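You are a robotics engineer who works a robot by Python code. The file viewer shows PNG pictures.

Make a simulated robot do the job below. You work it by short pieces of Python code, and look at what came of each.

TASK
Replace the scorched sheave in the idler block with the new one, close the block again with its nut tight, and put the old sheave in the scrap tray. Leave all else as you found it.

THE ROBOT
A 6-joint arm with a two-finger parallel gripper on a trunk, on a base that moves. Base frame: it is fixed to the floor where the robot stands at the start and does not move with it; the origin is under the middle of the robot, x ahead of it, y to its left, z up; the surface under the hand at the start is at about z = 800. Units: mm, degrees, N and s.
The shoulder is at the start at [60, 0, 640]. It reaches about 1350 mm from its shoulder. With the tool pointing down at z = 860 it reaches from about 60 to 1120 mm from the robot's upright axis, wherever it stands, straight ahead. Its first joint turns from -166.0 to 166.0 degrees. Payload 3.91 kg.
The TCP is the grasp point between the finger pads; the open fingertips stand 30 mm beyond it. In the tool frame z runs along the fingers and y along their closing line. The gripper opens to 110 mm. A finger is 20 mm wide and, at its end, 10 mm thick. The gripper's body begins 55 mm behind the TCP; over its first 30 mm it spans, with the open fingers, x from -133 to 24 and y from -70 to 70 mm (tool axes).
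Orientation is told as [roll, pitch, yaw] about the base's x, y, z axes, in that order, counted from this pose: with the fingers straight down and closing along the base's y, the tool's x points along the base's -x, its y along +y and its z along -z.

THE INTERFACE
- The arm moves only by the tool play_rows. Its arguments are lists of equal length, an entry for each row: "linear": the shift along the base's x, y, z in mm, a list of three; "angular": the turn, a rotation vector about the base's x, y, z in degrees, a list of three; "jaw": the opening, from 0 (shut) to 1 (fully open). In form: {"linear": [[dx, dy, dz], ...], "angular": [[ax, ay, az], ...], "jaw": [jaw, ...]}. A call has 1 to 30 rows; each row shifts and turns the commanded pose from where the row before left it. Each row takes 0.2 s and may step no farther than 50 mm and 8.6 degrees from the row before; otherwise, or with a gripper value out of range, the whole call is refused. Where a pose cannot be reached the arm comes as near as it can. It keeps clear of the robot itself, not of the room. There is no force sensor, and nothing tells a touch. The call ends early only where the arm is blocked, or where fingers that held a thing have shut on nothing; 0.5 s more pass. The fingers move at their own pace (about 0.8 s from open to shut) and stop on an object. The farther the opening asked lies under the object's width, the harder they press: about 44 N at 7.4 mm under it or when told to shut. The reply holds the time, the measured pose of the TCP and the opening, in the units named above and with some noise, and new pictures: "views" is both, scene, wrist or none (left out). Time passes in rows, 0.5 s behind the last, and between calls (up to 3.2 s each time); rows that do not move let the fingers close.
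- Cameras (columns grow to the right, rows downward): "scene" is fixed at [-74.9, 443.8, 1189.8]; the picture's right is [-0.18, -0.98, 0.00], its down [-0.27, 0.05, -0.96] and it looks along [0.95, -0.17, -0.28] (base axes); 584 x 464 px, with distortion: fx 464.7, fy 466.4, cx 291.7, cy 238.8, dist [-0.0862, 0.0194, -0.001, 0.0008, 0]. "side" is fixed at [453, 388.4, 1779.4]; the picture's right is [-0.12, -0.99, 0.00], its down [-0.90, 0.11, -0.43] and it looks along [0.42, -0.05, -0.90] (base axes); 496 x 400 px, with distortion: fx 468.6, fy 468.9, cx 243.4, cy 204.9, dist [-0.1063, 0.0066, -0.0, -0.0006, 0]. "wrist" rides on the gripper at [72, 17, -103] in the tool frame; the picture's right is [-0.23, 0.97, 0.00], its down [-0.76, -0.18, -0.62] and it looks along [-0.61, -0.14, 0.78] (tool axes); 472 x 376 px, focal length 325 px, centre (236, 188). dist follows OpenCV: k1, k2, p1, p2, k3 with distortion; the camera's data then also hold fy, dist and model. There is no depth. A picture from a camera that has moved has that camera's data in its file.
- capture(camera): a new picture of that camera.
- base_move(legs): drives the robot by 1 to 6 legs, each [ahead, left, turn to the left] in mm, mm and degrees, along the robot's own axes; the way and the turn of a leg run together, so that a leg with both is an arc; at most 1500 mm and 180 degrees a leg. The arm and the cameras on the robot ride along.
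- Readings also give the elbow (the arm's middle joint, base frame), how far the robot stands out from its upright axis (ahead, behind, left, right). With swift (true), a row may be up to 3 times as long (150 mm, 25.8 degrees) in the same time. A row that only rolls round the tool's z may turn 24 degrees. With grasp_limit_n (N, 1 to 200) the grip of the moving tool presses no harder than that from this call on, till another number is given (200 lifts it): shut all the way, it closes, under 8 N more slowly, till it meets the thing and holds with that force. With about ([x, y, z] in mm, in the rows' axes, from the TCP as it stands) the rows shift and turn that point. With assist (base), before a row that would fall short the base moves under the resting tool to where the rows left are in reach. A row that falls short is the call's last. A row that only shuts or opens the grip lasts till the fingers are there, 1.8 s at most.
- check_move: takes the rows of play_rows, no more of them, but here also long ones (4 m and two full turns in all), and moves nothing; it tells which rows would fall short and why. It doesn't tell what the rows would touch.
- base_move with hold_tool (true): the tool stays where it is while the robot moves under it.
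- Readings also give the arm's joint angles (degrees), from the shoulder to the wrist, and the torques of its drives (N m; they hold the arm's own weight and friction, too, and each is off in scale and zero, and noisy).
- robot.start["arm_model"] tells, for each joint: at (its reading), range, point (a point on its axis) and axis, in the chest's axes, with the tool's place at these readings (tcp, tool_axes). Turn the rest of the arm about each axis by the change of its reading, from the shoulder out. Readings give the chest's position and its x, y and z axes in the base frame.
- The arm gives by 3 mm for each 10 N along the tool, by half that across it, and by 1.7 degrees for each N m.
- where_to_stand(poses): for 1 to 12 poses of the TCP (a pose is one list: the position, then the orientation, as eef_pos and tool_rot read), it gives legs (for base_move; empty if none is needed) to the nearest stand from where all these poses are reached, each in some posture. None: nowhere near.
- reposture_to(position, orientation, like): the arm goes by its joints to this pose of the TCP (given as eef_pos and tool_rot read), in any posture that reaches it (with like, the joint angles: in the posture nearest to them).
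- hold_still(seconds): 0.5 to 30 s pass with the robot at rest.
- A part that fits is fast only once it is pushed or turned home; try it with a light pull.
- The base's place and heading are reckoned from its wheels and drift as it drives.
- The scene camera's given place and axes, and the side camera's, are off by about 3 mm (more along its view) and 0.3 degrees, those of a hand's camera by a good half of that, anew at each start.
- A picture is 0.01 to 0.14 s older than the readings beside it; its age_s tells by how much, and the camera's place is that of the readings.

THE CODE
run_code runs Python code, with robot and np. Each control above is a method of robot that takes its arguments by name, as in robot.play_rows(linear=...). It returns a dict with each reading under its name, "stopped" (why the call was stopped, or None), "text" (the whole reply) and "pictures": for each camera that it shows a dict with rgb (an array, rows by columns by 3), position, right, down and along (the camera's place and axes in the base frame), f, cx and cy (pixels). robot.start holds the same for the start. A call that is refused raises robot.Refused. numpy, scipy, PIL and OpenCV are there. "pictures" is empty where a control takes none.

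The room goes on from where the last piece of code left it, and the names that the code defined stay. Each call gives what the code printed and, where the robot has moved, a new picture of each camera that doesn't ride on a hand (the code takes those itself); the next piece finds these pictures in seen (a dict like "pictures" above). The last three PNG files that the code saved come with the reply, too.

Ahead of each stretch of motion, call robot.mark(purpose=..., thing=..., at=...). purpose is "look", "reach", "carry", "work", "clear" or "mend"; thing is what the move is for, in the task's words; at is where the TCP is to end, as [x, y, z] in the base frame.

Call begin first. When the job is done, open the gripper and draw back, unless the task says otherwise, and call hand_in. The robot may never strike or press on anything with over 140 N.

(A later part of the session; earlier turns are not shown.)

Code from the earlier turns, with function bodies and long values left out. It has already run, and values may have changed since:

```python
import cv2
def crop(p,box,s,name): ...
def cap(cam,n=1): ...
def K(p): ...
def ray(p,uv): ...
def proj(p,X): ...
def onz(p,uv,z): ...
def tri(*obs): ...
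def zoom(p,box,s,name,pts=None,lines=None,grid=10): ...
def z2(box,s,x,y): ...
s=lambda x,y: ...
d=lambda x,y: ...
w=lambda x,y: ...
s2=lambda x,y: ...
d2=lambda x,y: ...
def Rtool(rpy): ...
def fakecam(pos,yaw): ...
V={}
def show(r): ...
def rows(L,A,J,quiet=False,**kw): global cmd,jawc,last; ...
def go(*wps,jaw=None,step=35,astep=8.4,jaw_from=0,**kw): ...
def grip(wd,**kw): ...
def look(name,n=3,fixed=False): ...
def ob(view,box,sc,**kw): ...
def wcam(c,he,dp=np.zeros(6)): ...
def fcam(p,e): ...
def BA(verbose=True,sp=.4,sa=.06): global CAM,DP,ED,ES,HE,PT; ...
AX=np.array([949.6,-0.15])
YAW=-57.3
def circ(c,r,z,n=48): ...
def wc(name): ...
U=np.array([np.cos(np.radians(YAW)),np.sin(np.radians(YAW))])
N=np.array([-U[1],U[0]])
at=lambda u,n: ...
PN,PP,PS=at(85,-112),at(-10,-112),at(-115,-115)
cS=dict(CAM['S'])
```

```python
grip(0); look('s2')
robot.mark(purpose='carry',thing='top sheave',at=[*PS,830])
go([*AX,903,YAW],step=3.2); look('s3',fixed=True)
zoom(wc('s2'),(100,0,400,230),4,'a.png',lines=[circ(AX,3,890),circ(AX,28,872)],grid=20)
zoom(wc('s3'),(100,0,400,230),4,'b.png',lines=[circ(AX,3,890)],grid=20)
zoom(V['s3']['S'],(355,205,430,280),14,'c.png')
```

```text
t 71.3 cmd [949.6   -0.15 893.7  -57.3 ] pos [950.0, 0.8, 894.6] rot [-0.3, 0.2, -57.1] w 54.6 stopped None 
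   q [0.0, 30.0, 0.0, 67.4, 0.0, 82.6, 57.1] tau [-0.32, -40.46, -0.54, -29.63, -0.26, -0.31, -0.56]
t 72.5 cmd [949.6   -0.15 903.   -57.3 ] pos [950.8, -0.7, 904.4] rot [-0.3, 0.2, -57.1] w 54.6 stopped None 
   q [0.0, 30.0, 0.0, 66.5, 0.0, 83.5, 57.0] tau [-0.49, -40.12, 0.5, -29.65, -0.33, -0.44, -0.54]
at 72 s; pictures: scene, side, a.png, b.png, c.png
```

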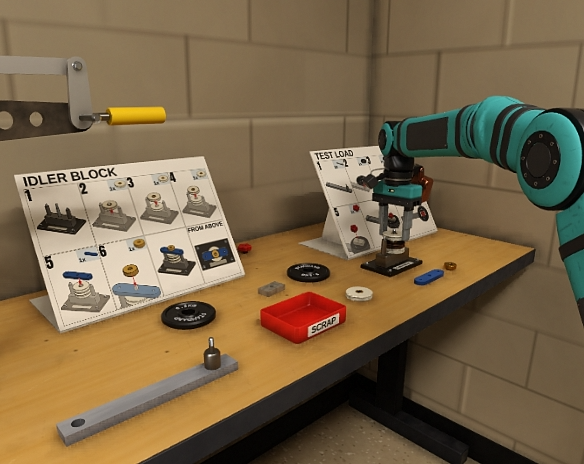

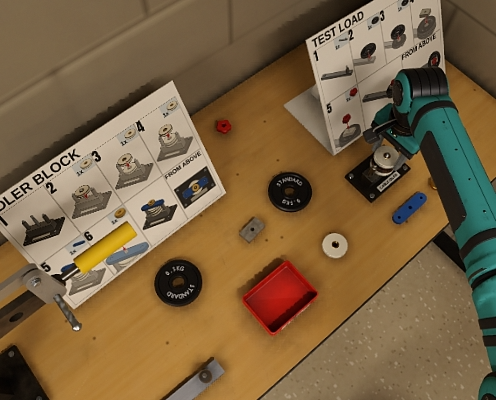

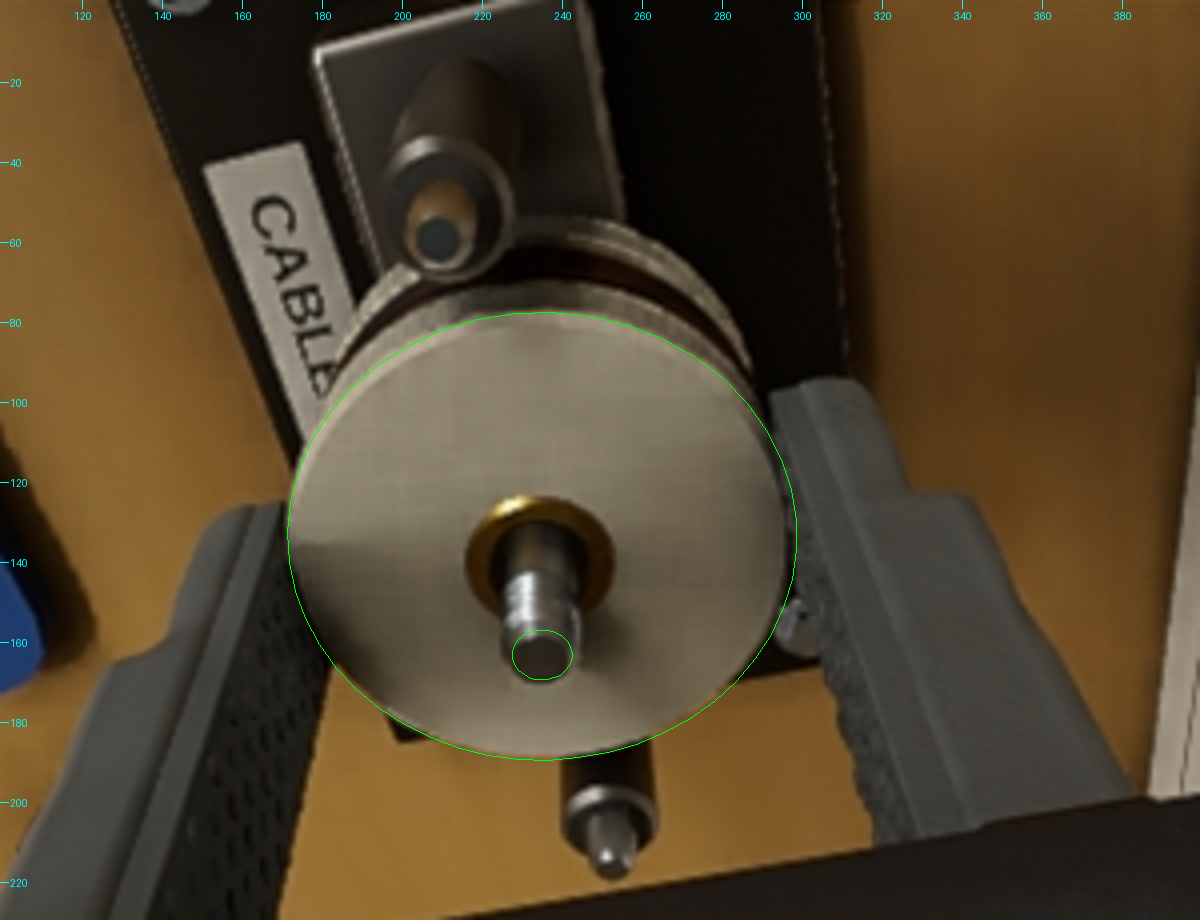

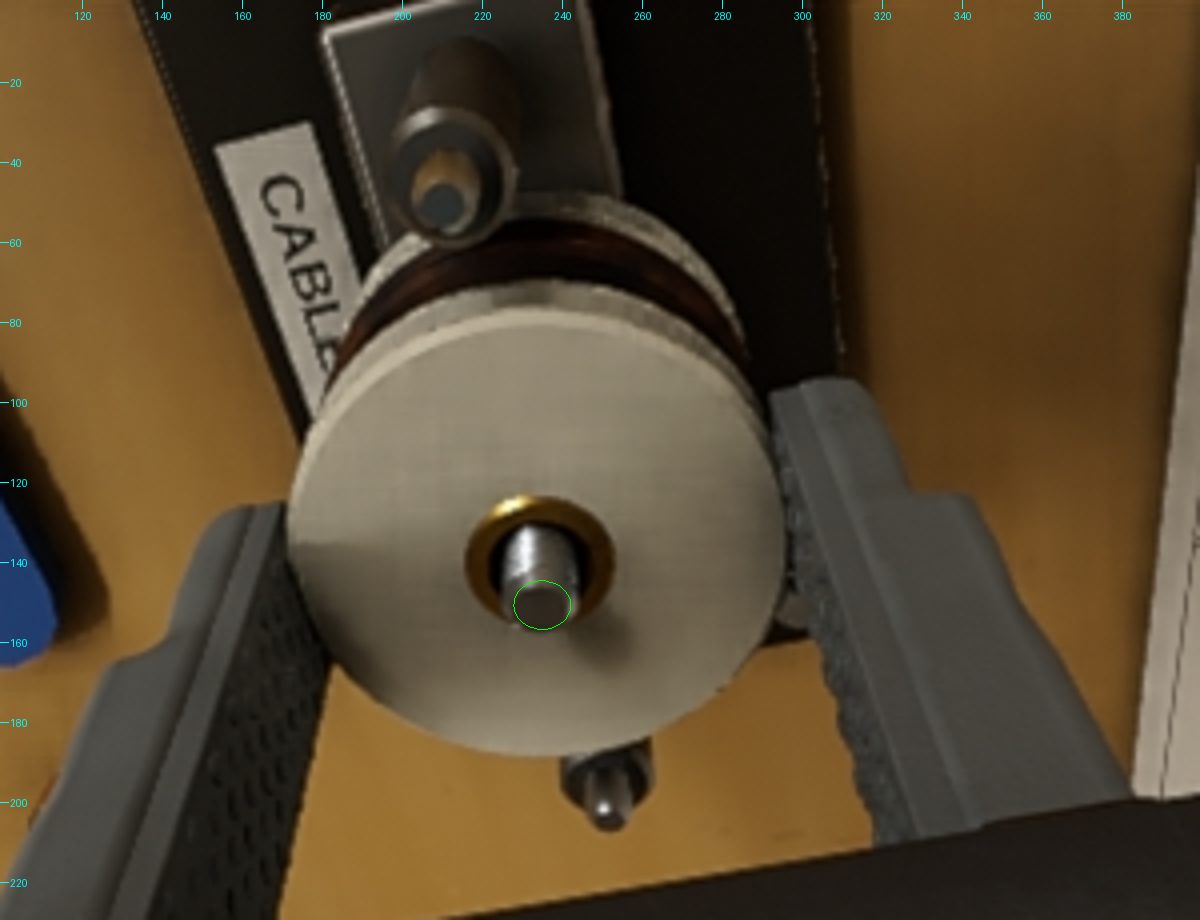

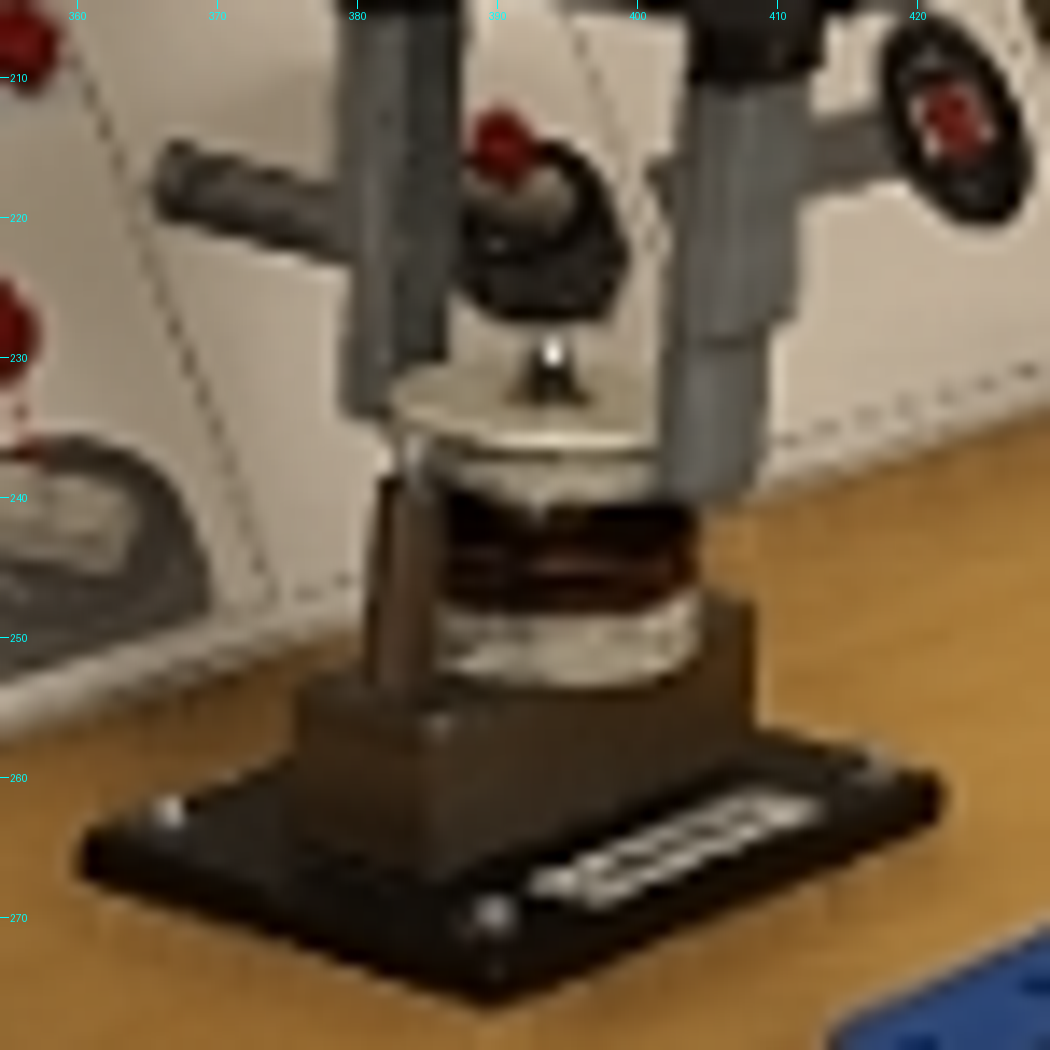

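```python
go([*AX,924,YAW,7],[*AX,939,YAW,15],[*at(-35,-45),939,YAW,30],[*at(-100,-104),902,YAW],[*PS,862,YAW],[*PS,838,YAW,14],[*PS,829.0,YAW,4]); look('s4')
zoom(wc('s4'),(100,0,400,230),4,'a.png',grid=20)
```

```text
t 76.0 cmd [790.7  34.5 829.  -57.3] pos [790.6, 34.2, 830.4] rot [-0.3, 0.2, -57.1] w 54.6 stopped None 
   q [-2.7, 15.4, 0.0, 96.3, 0.0, 68.3, 59.8] tau [-0.6, -30.37, 0.29, -27.77, -0.3, -0.2, -0.47]
at 76 s; pictures: scene, side, a.png
```

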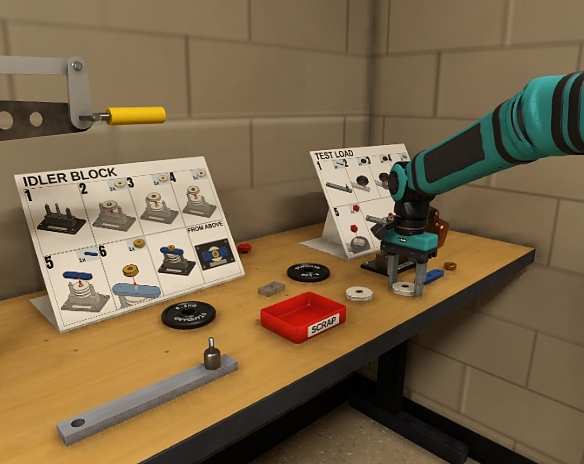

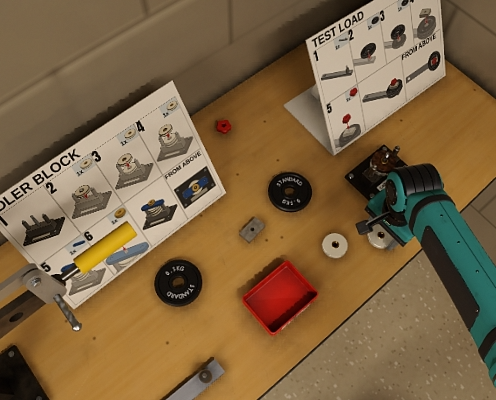

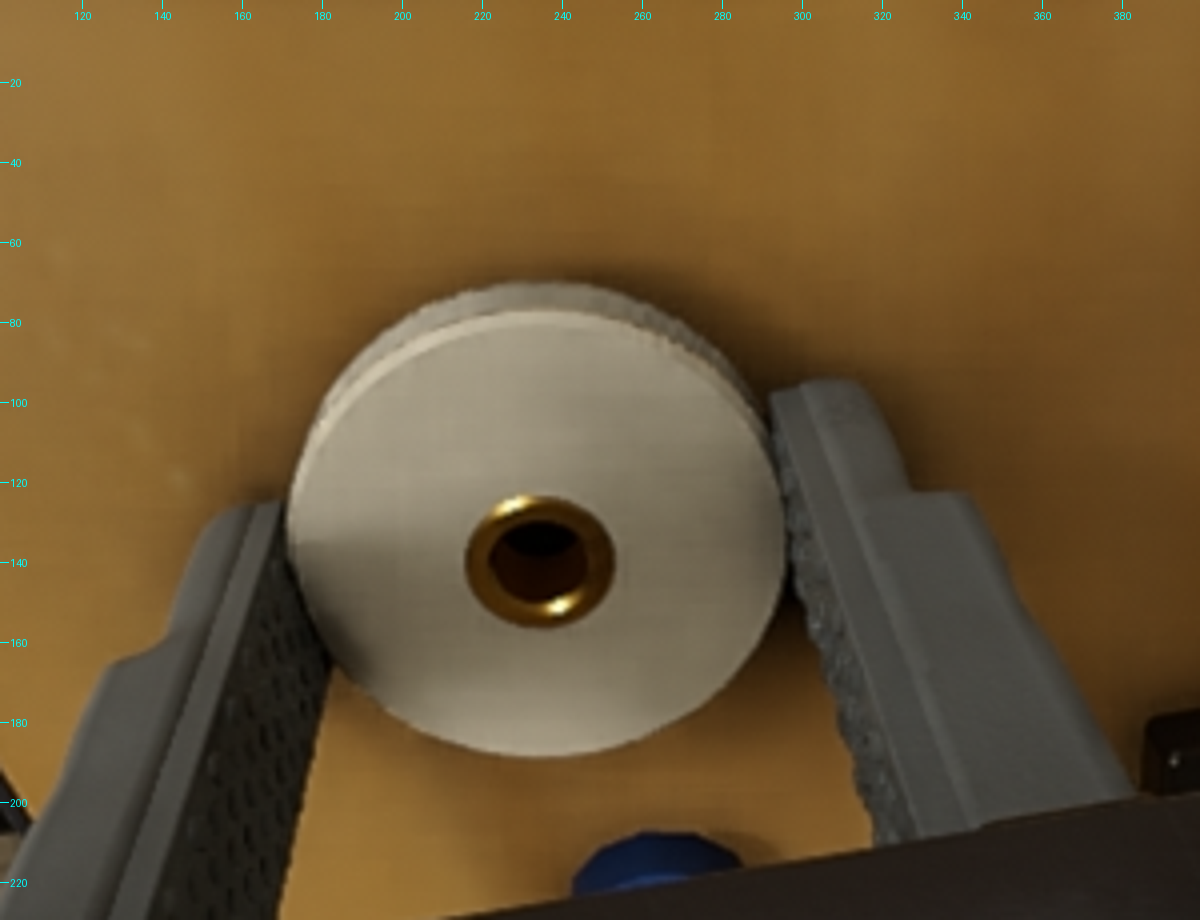

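```python
robot.mark(purpose='clear',thing='top sheave',at=[*PS,862])
grip(72,quiet=True); look('s5')
robot.mark(purpose='reach',thing='scorched sheave',at=[*AX,881.6])
go([*PS,862,YAW,20],[*at(-95,-98),922,YAW],[*at(-20,-20),942,YAW],[*AX,925,YAW,17],[*AX,892,YAW,12],[*AX,881.6,YAW,5]); look('o1',fixed=True)
zoom(wc('s5'),(100,0,400,230),4,'a.png',grid=20)
zoom(wc('o1'),(100,0,400,230),4,'b.png',lines=[circ(AX,3,890),circ(AX,28,860)],grid=20)
zoom(V['o1']['S'],(355,205,430,280),14,'c.png')
```

```text
t 80.1 cmd [949.6   -0.15 881.6  -57.3 ] pos [948.7, 1.2, 883.2] rot [0.0, -0.1, -57.2] w 72.3 stopped None 
   q [0.0, 29.9, 0.0, 68.8, -0.1, 81.0, 57.1] tau [-0.85, -39.52, -1.42, -28.78, -0.21, -0.33, -0.39]
at 80 s; pictures: scene, side, a.png, b.png, c.png
```

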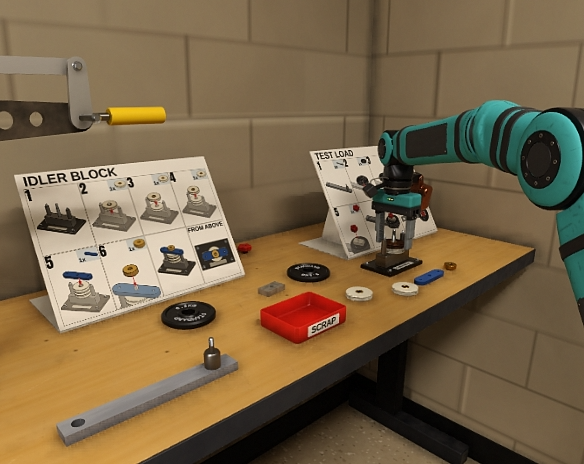

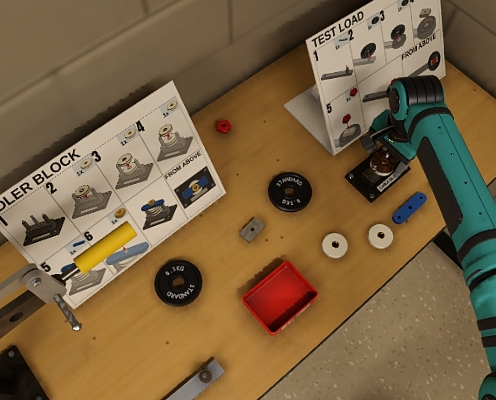

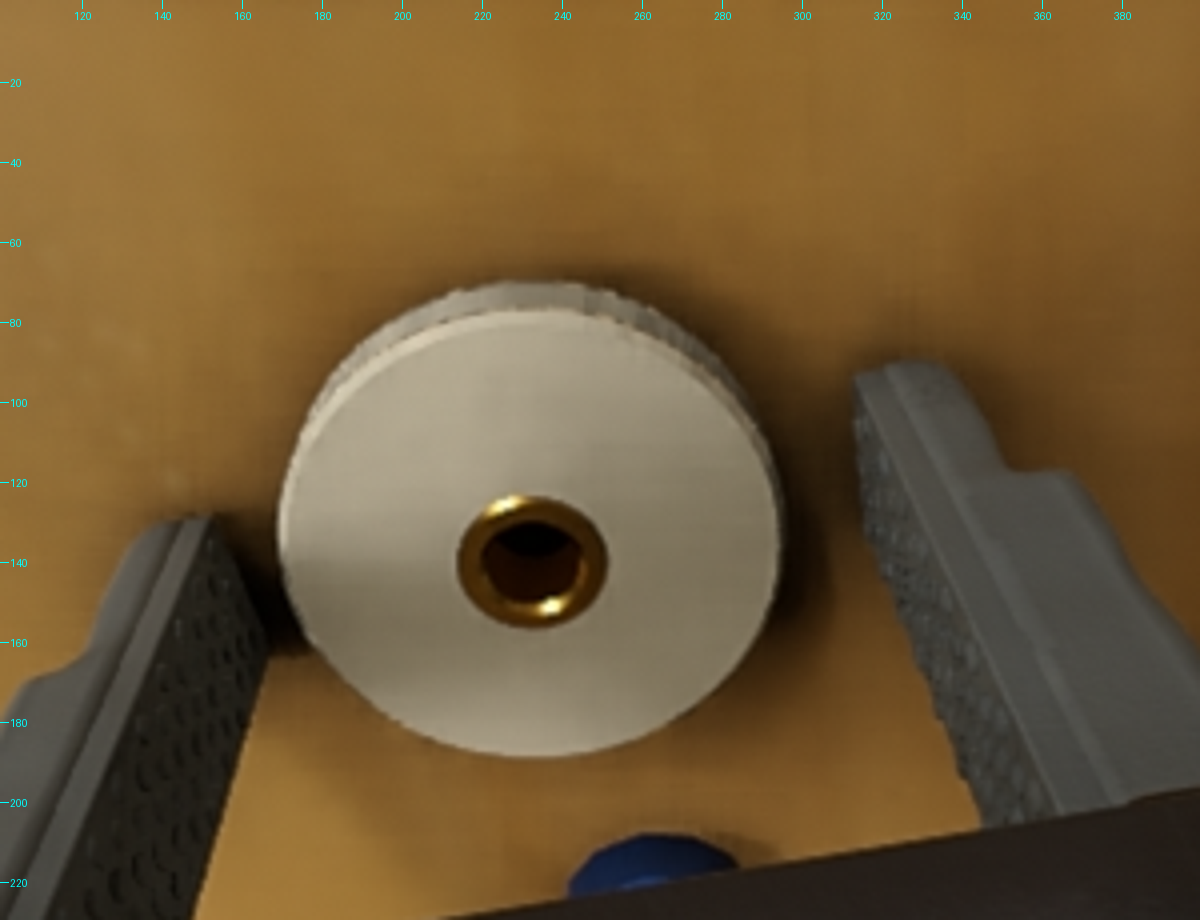

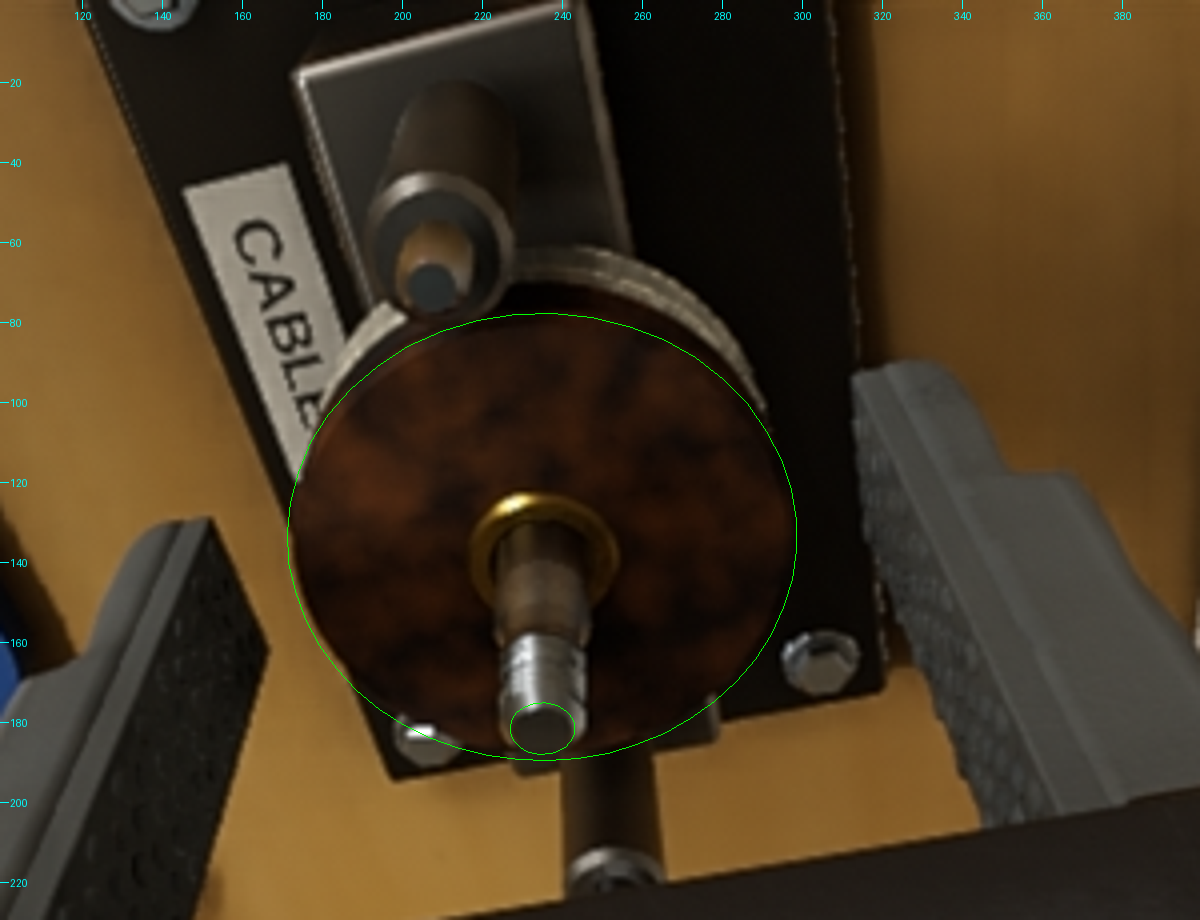

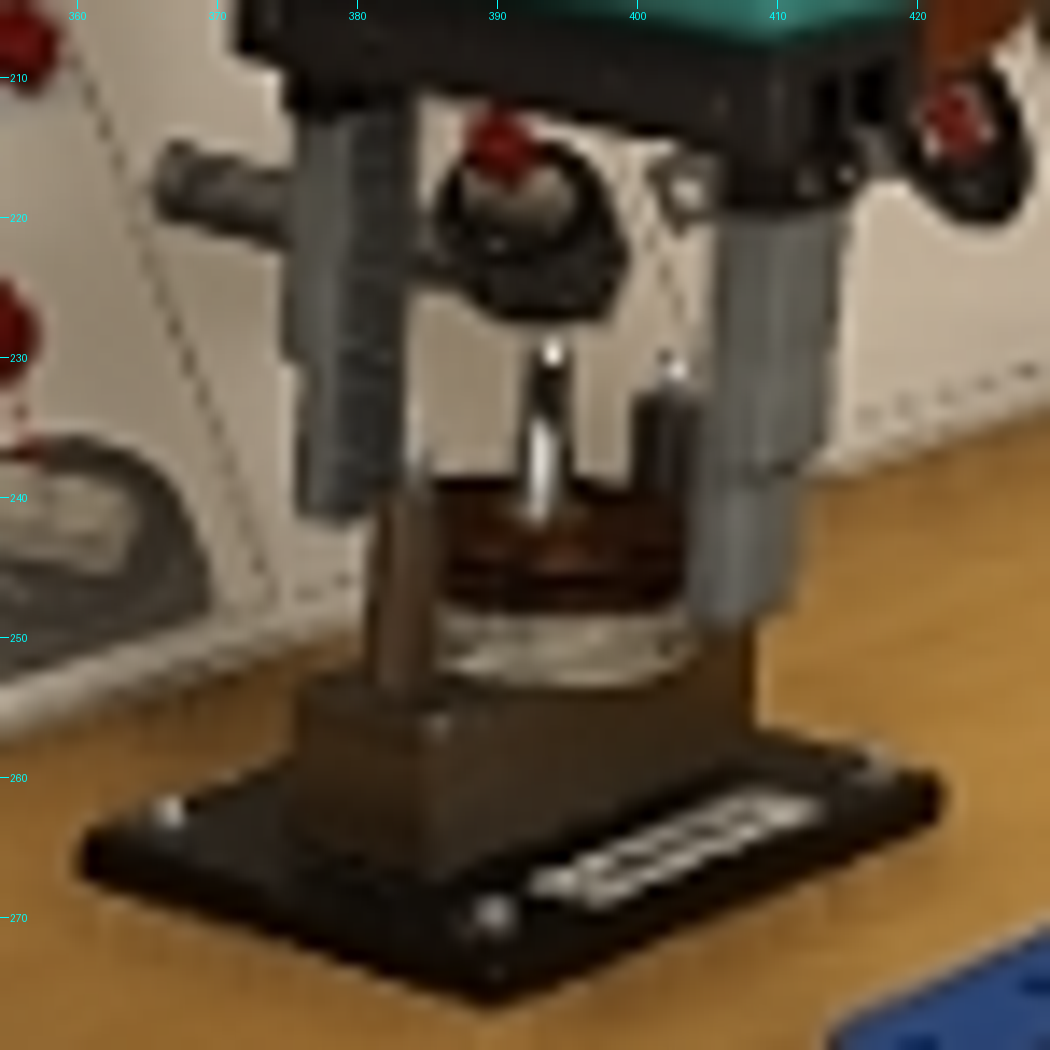

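```python
TR=np.array([676.4,282.8])
grip(0); look('o2')
robot.mark(purpose='carry',thing='scorched sheave to the scrap tray',at=[*TR,833])
r=go([*AX,891,YAW],step=3.2); look('o3',fixed=True)
assert r['joint torques'][3]>-34
go([*AX,924,YAW,8.5],[*AX,940,YAW,16],[*at(-50,-15),948,YAW,30],[*at(-300,-68),930,-10,42],[*TR,890,0]); look('o4',fixed=True)
zoom(wc('o3'),(100,0,400,230),4,'a.png',grid=20)
zoom(wc('o4'),(0,0,472,260),2.5,'b.png',lines=[circ(TR,28,800)],grid=20)
zoom(V['o4']['S'],(240,190,470,350),5,'c.png')
```

```text
t 81.1 cmd [949.6   -0.15 881.6  -57.3 ] pos [948.6, 1.5, 883.0] rot [-0.1, -0.1, -57.2] w 54.9 stopped None 
   q [-0.1, 29.9, 0.0, 68.7, -0.1, 81.1, 57.1] tau [-0.19, -39.74, 0.05, -27.58, -0.31, -0.33, -0.39]
t 82.1 cmd [949.6   -0.15 891.   -57.3 ] pos [949.5, 0.6, 892.1] rot [-0.1, -0.1, -57.2] w 54.9 stopped None 
   q [0.0, 29.9, 0.0, 67.9, -0.1, 82.0, 57.1] tau [-0.64, -40.5, -0.22, -29.79, -0.15, -0.15, -0.52]
t 86.6 cmd [676.4 282.8 890.    0. ] pos [675.3, 284.2, 892.4] rot [-0.2, -0.1, 0.3] w 54.9 stopped None 
   q [-24.8, 8.9, 0.0, 98.4, -0.3, 72.5, 24.7] tau [0.24, -24.78, -0.41, -29.33, -0.28, -0.26, -0.41]
at 87 s; pictures: scene, side, a.png, b.png, c.png
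```

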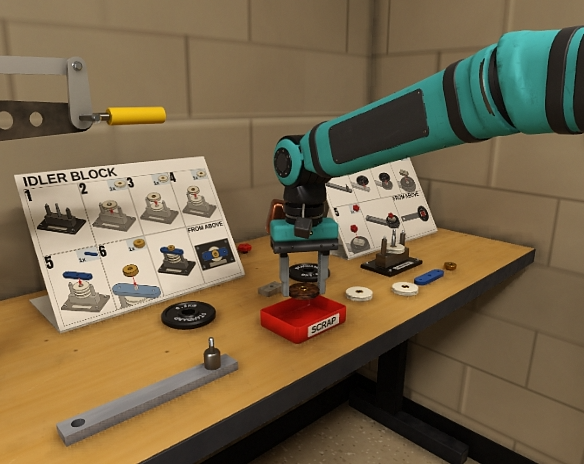

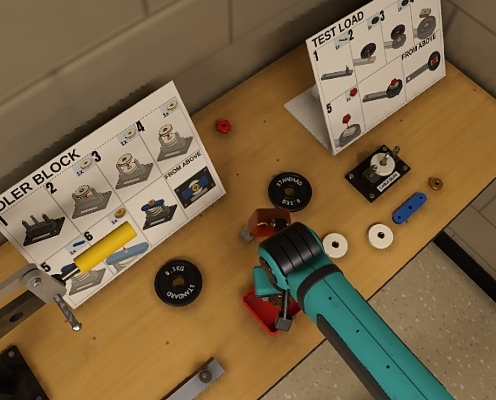

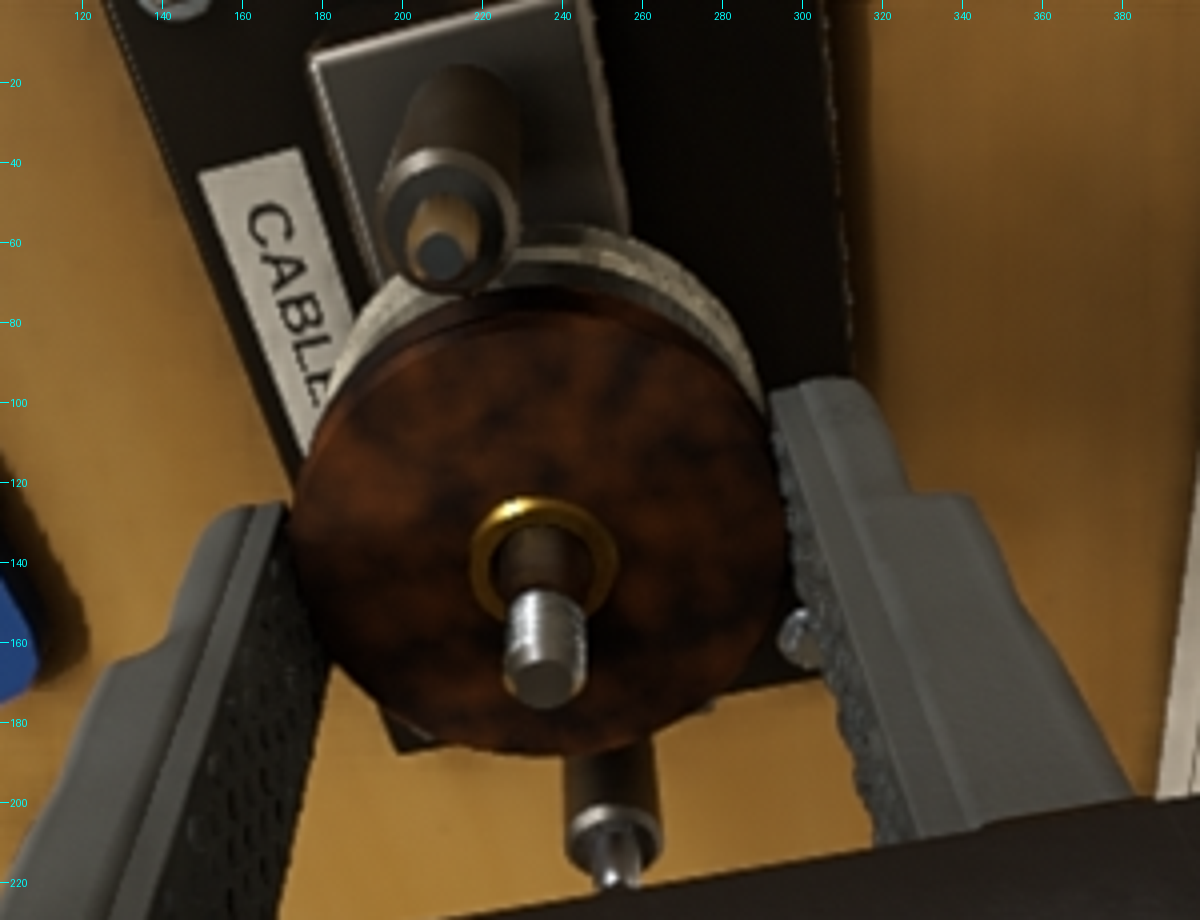

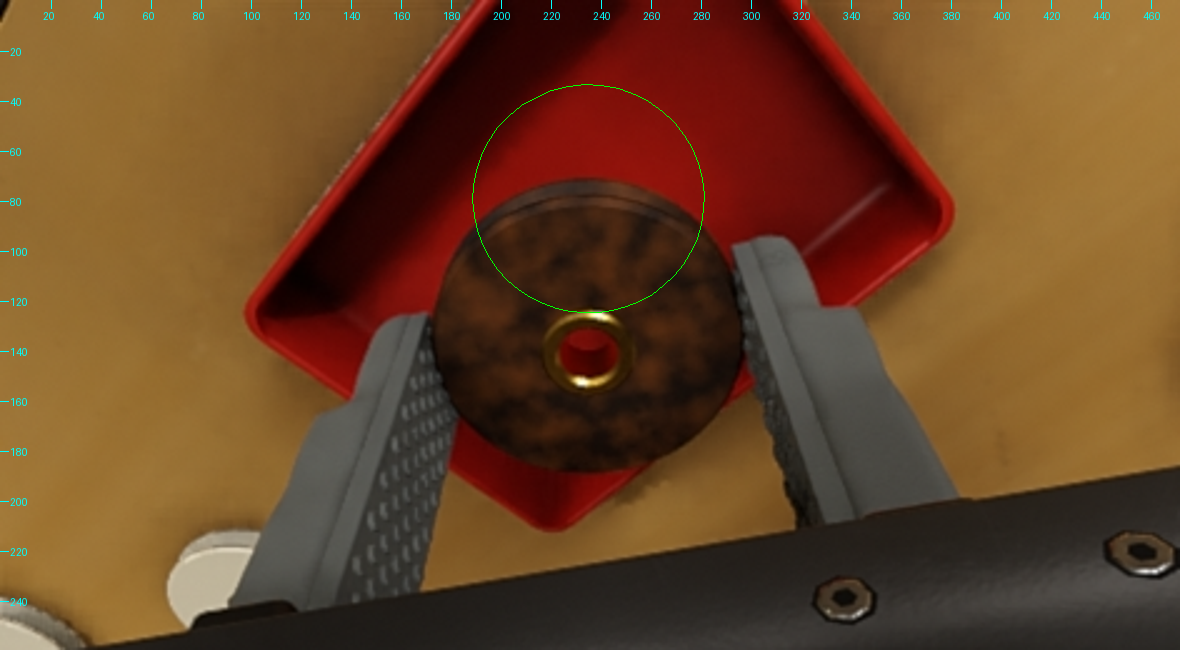

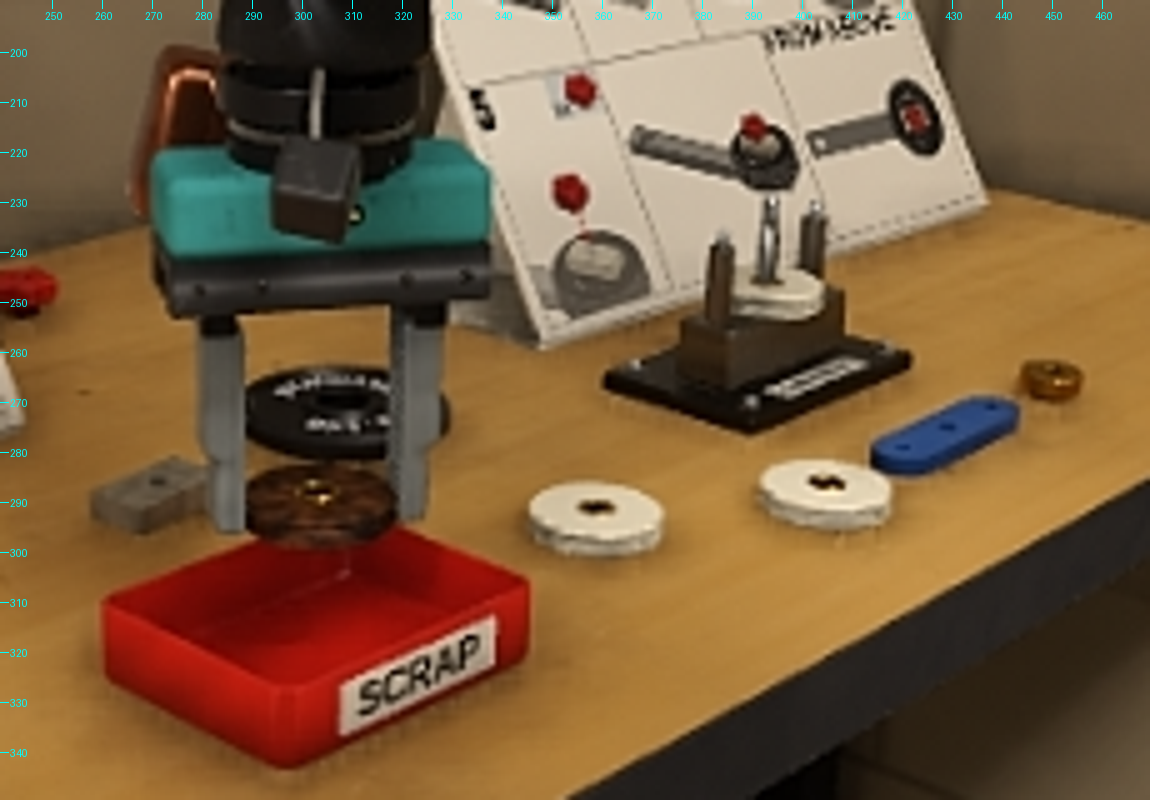

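```python
NEW=PT['new'][:2].copy()
r=go([*TR,842,0,17],[*TR,832,0,4]); look('o5')
robot.mark(purpose='clear',thing='scorched sheave',at=[*TR,885])
grip(68,quiet=True); look('o6')
robot.mark(purpose='reach',thing='new sheave',at=[*NEW,829.5])
go([*TR,880,0,24],[*(TR*.75+NEW*.25),898,-14],[*(TR*.15+NEW*.85),885,-47],[*NEW,858,YAW,20],jaw=72,jaw_from=1); look('w0')
zoom(wc('o6'),(0,0,472,260),2.5,'a.png',grid=20)
zoom(wc('w0'),(100,0,400,230),4,'b.png',lines=[circ(NEW,28,808),circ(NEW,8,808.7)],grid=20)
```

```text
t 88.2 cmd [676.4 282.8 832.    0. ] pos [675.2, 282.5, 835.7] rot [-0.2, -0.1, 0.3] w 54.9 stopped None 
   q [-24.8, 10.4, 0.0, 102.6, -0.2, 66.8, 24.6] tau [-0.4, -24.86, -0.36, -26.06, -0.1, -0.36, -0.46]
t 91.5 cmd [781.23 141.8  858.   -57.3 ] pos [780.2, 141.7, 859.7] rot [-0.1, 0.3, -57.0] w 72.4 stopped None 
   q [-11.1, 14.9, 0.0, 93.9, 0.2, 71.1, 68.0] tau [-0.53, -28.6, -0.89, -29.24, -0.26, -0.26, -0.34]
at 92 s; pictures: scene, side, a.png, b.png
```

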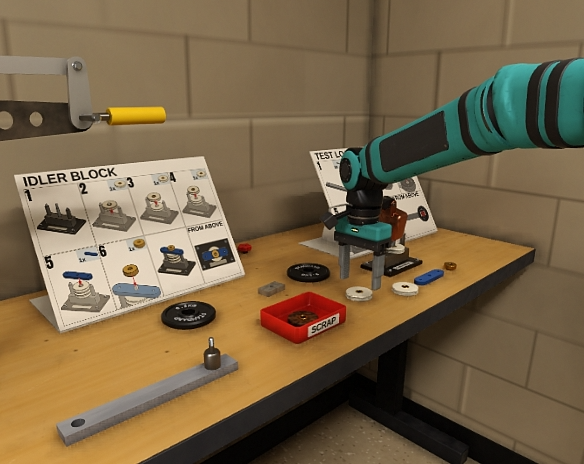

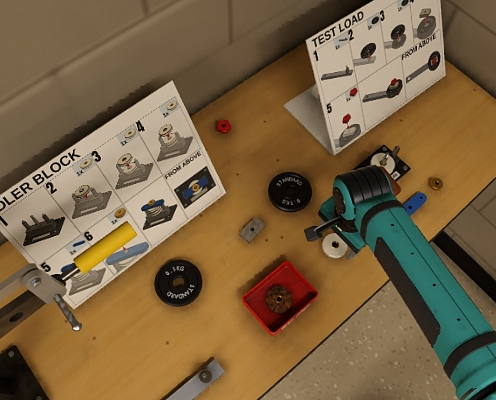

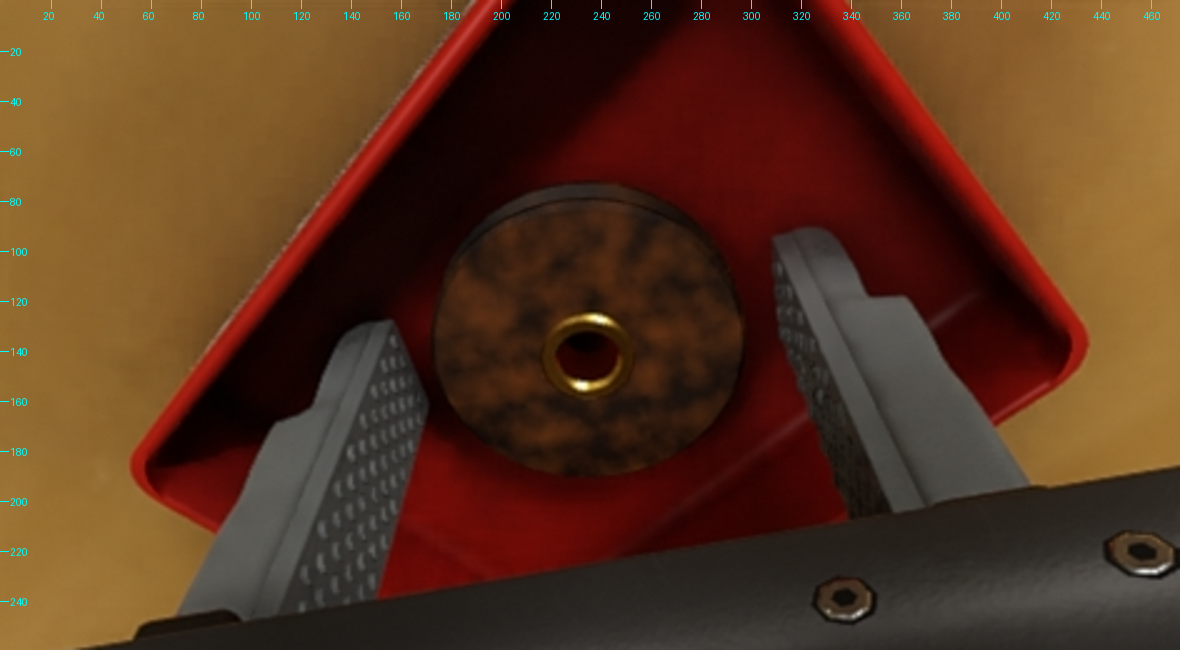

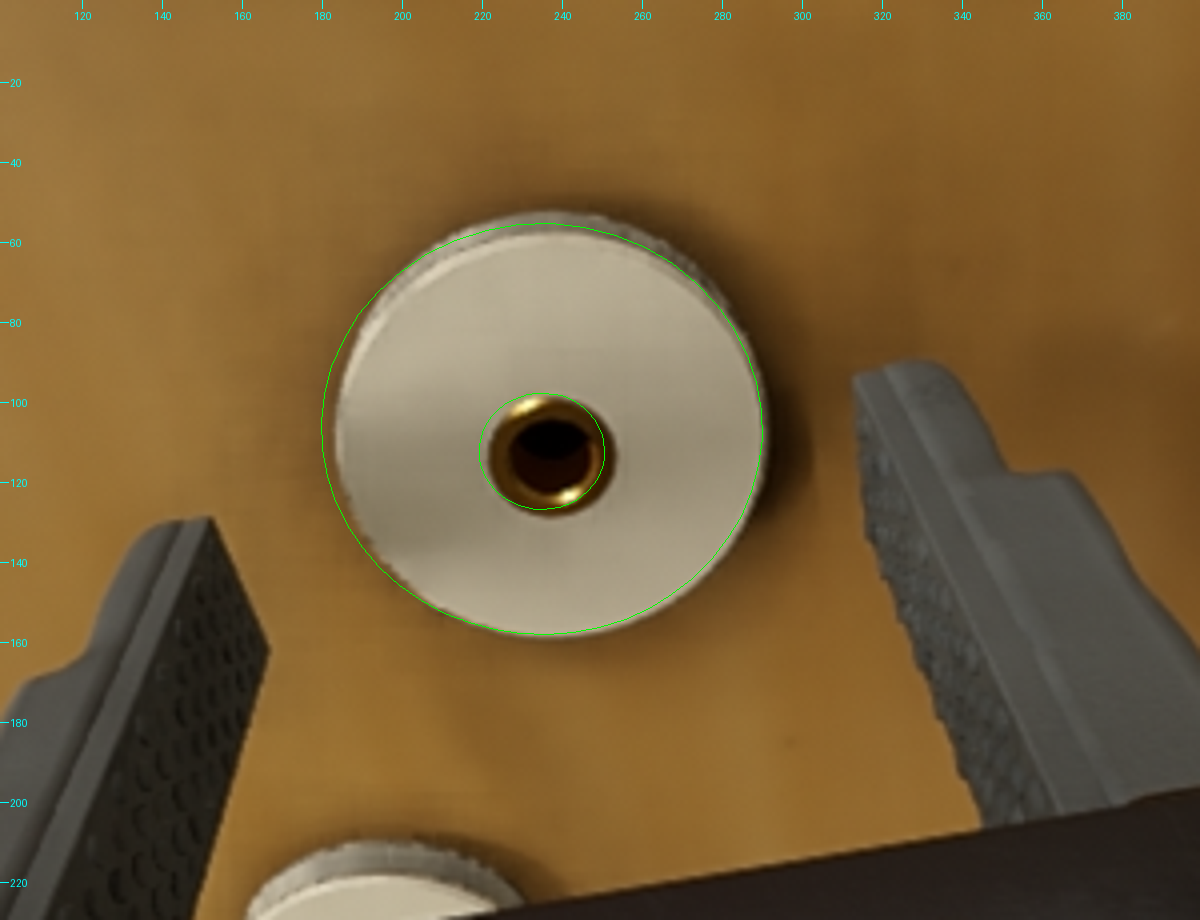

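```python
def bush(name,guess):
    im=cv2.resize(V[name]['rgb'],None,fx=4,fy=4,interpolation=cv2.INTER_CUBIC).astype(float)
    gx,gy=int((guess[0]+.5)*4),int((guess[1]+.5)*4)
    sub=im[gy-100:gy+100,gx-110:gx+110]
    m=(sub[...,2]<0.55*np.median(sub[:8,:,2]))|(sub[...,0]-sub[...,2]>70)
    m=cv2.morphologyEx(m.astype(np.uint8),cv2.MORPH_CLOSE,np.ones((15,15)))
    c=max(cv2.findContours(m,cv2.RETR_EXTERNAL,cv2.CHAIN_APPROX_NONE)[0],key=cv2.contourArea)
    (x,y),ab,an=cv2.fitEllipse(c)
    return np.array([(x+gx-110+.5)/4-.5,(y+gy-100+.5)/4-.5]),np.array(ab)/4
b4=bush('s4',(234.5,140)); bw=bush('w0',(237.5,113.5)); print(b4,bw)
ref=onz(wc('s4'),b4[0],829-21.2)[:2]-PS; print('ref',ref@U,ref@N)
NEW2=onz(wc('w0'),bw[0],829-21.2)[:2]-ref; print(NEW2-NEW)
go([*NEW2,838,YAW,10],[*NEW2,829.0,YAW,4.5]); look('w1')
print(bush('w1',(234.5,140)))
grip(0); look('w2'); print(bush('w2',(234.5,140)))
zoom(wc('w2'),(100,0,400,230),4,'b.png',grid=20)
```

```text
(array([234.63, 140.36]), array([33.33, 38.17])) (array([237.52, 113.88]), array([29.91, 32.3 ]))
ref -0.3264521249087483 -0.11596102181255934
[ 1.85 -0.77]
t 93.0 cmd [783.07 141.04 829.   -57.3 ] pos [782.7, 141.5, 830.5] rot [-0.1, 0.2, -57.0] w 72.4 stopped None 
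   q [-11.0, 15.8, 0.0, 95.7, 0.2, 68.3, 67.8] tau [0.38, -29.3, -0.02, -27.76, -0.24, -0.36, -0.51]
(array([232.89, 141.03]), array([32.84, 37.75]))
t 94.1 cmd [783.07 141.04 829.   -57.3 ] pos [782.5, 141.6, 830.9] rot [0.2, -0.1, -56.9] w 54.0 stopped None 
   q [-11.1, 15.7, 0.0, 95.8, -0.1, 68.0, 68.0] tau [-0.45, -29.43, -0.36, -27.27, -0.19, -0.25, -0.45]
(array([234.62, 140.41]), array([32.89, 37.84]))
at 94 s; pictures: scene, side, b.png
```

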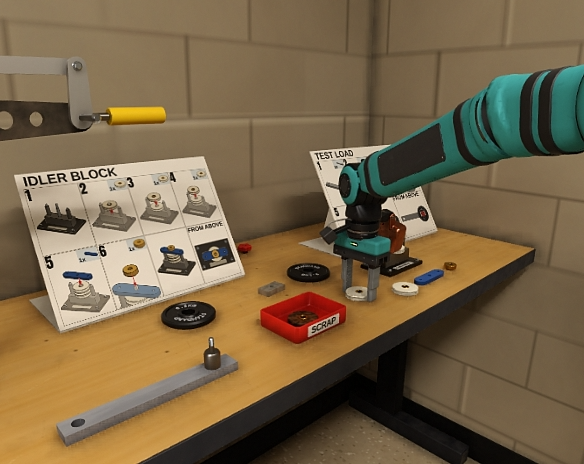

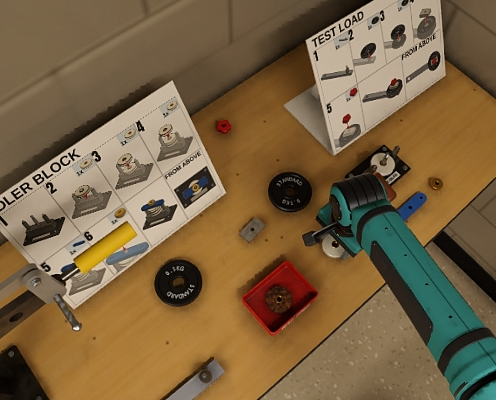

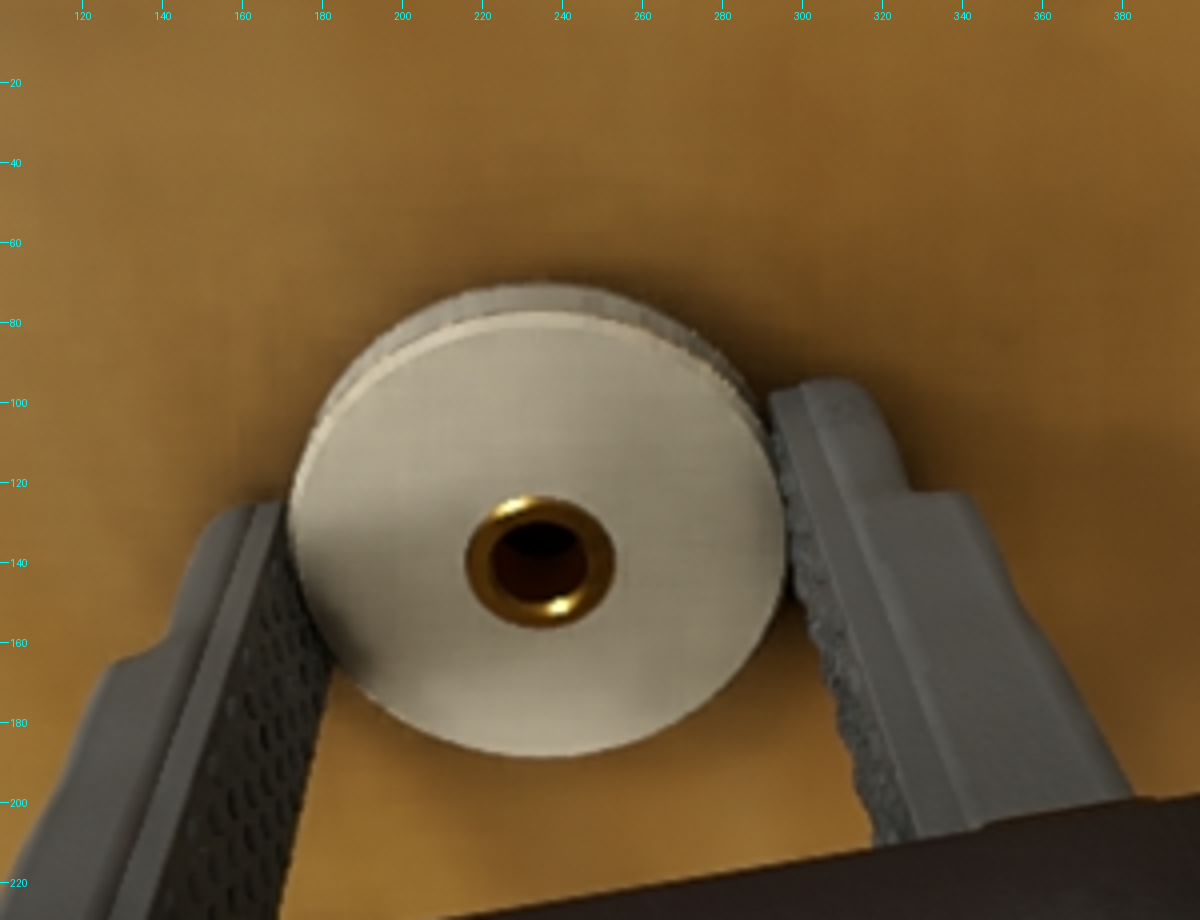

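```python
robot.mark(purpose='carry',thing='new sheave',at=[*AX,881])
go([*NEW2,860,YAW,16],[*at(-180,-56),915,YAW],[*at(-90,-28),942,YAW],[*at(-10,-3),942,YAW,28],[*AX,936,YAW,12],[*AX,927,YAW,5]); look('w3',fixed=True)
print(bush('w3',(234.5,140)))
zoom(wc('w3'),(100,0,400,230),4,'a.png',lines=[circ(AX,3,890),circ(PT['hL'],2,882.7),circ(PT['hR'],2,882.7)],grid=20)
zoom(V['w3']['S'],(355,205,430,280),14,'c.png')
```

```text
t 98.1 cmd [949.6   -0.15 927.   -57.3 ] pos [949.5, 1.5, 930.4] rot [0.2, -0.1, -56.9] w 54.0 stopped None 
   q [0.0, 29.6, 0.0, 64.4, 0.0, 85.5, 56.9] tau [-0.34, -39.57, -0.87, -29.87, -0.32, -0.39, -0.32]
(array([234.62, 140.66]), array([33.25, 38.23]))
at 98 s; pictures: scene, side, a.png, c.png
```

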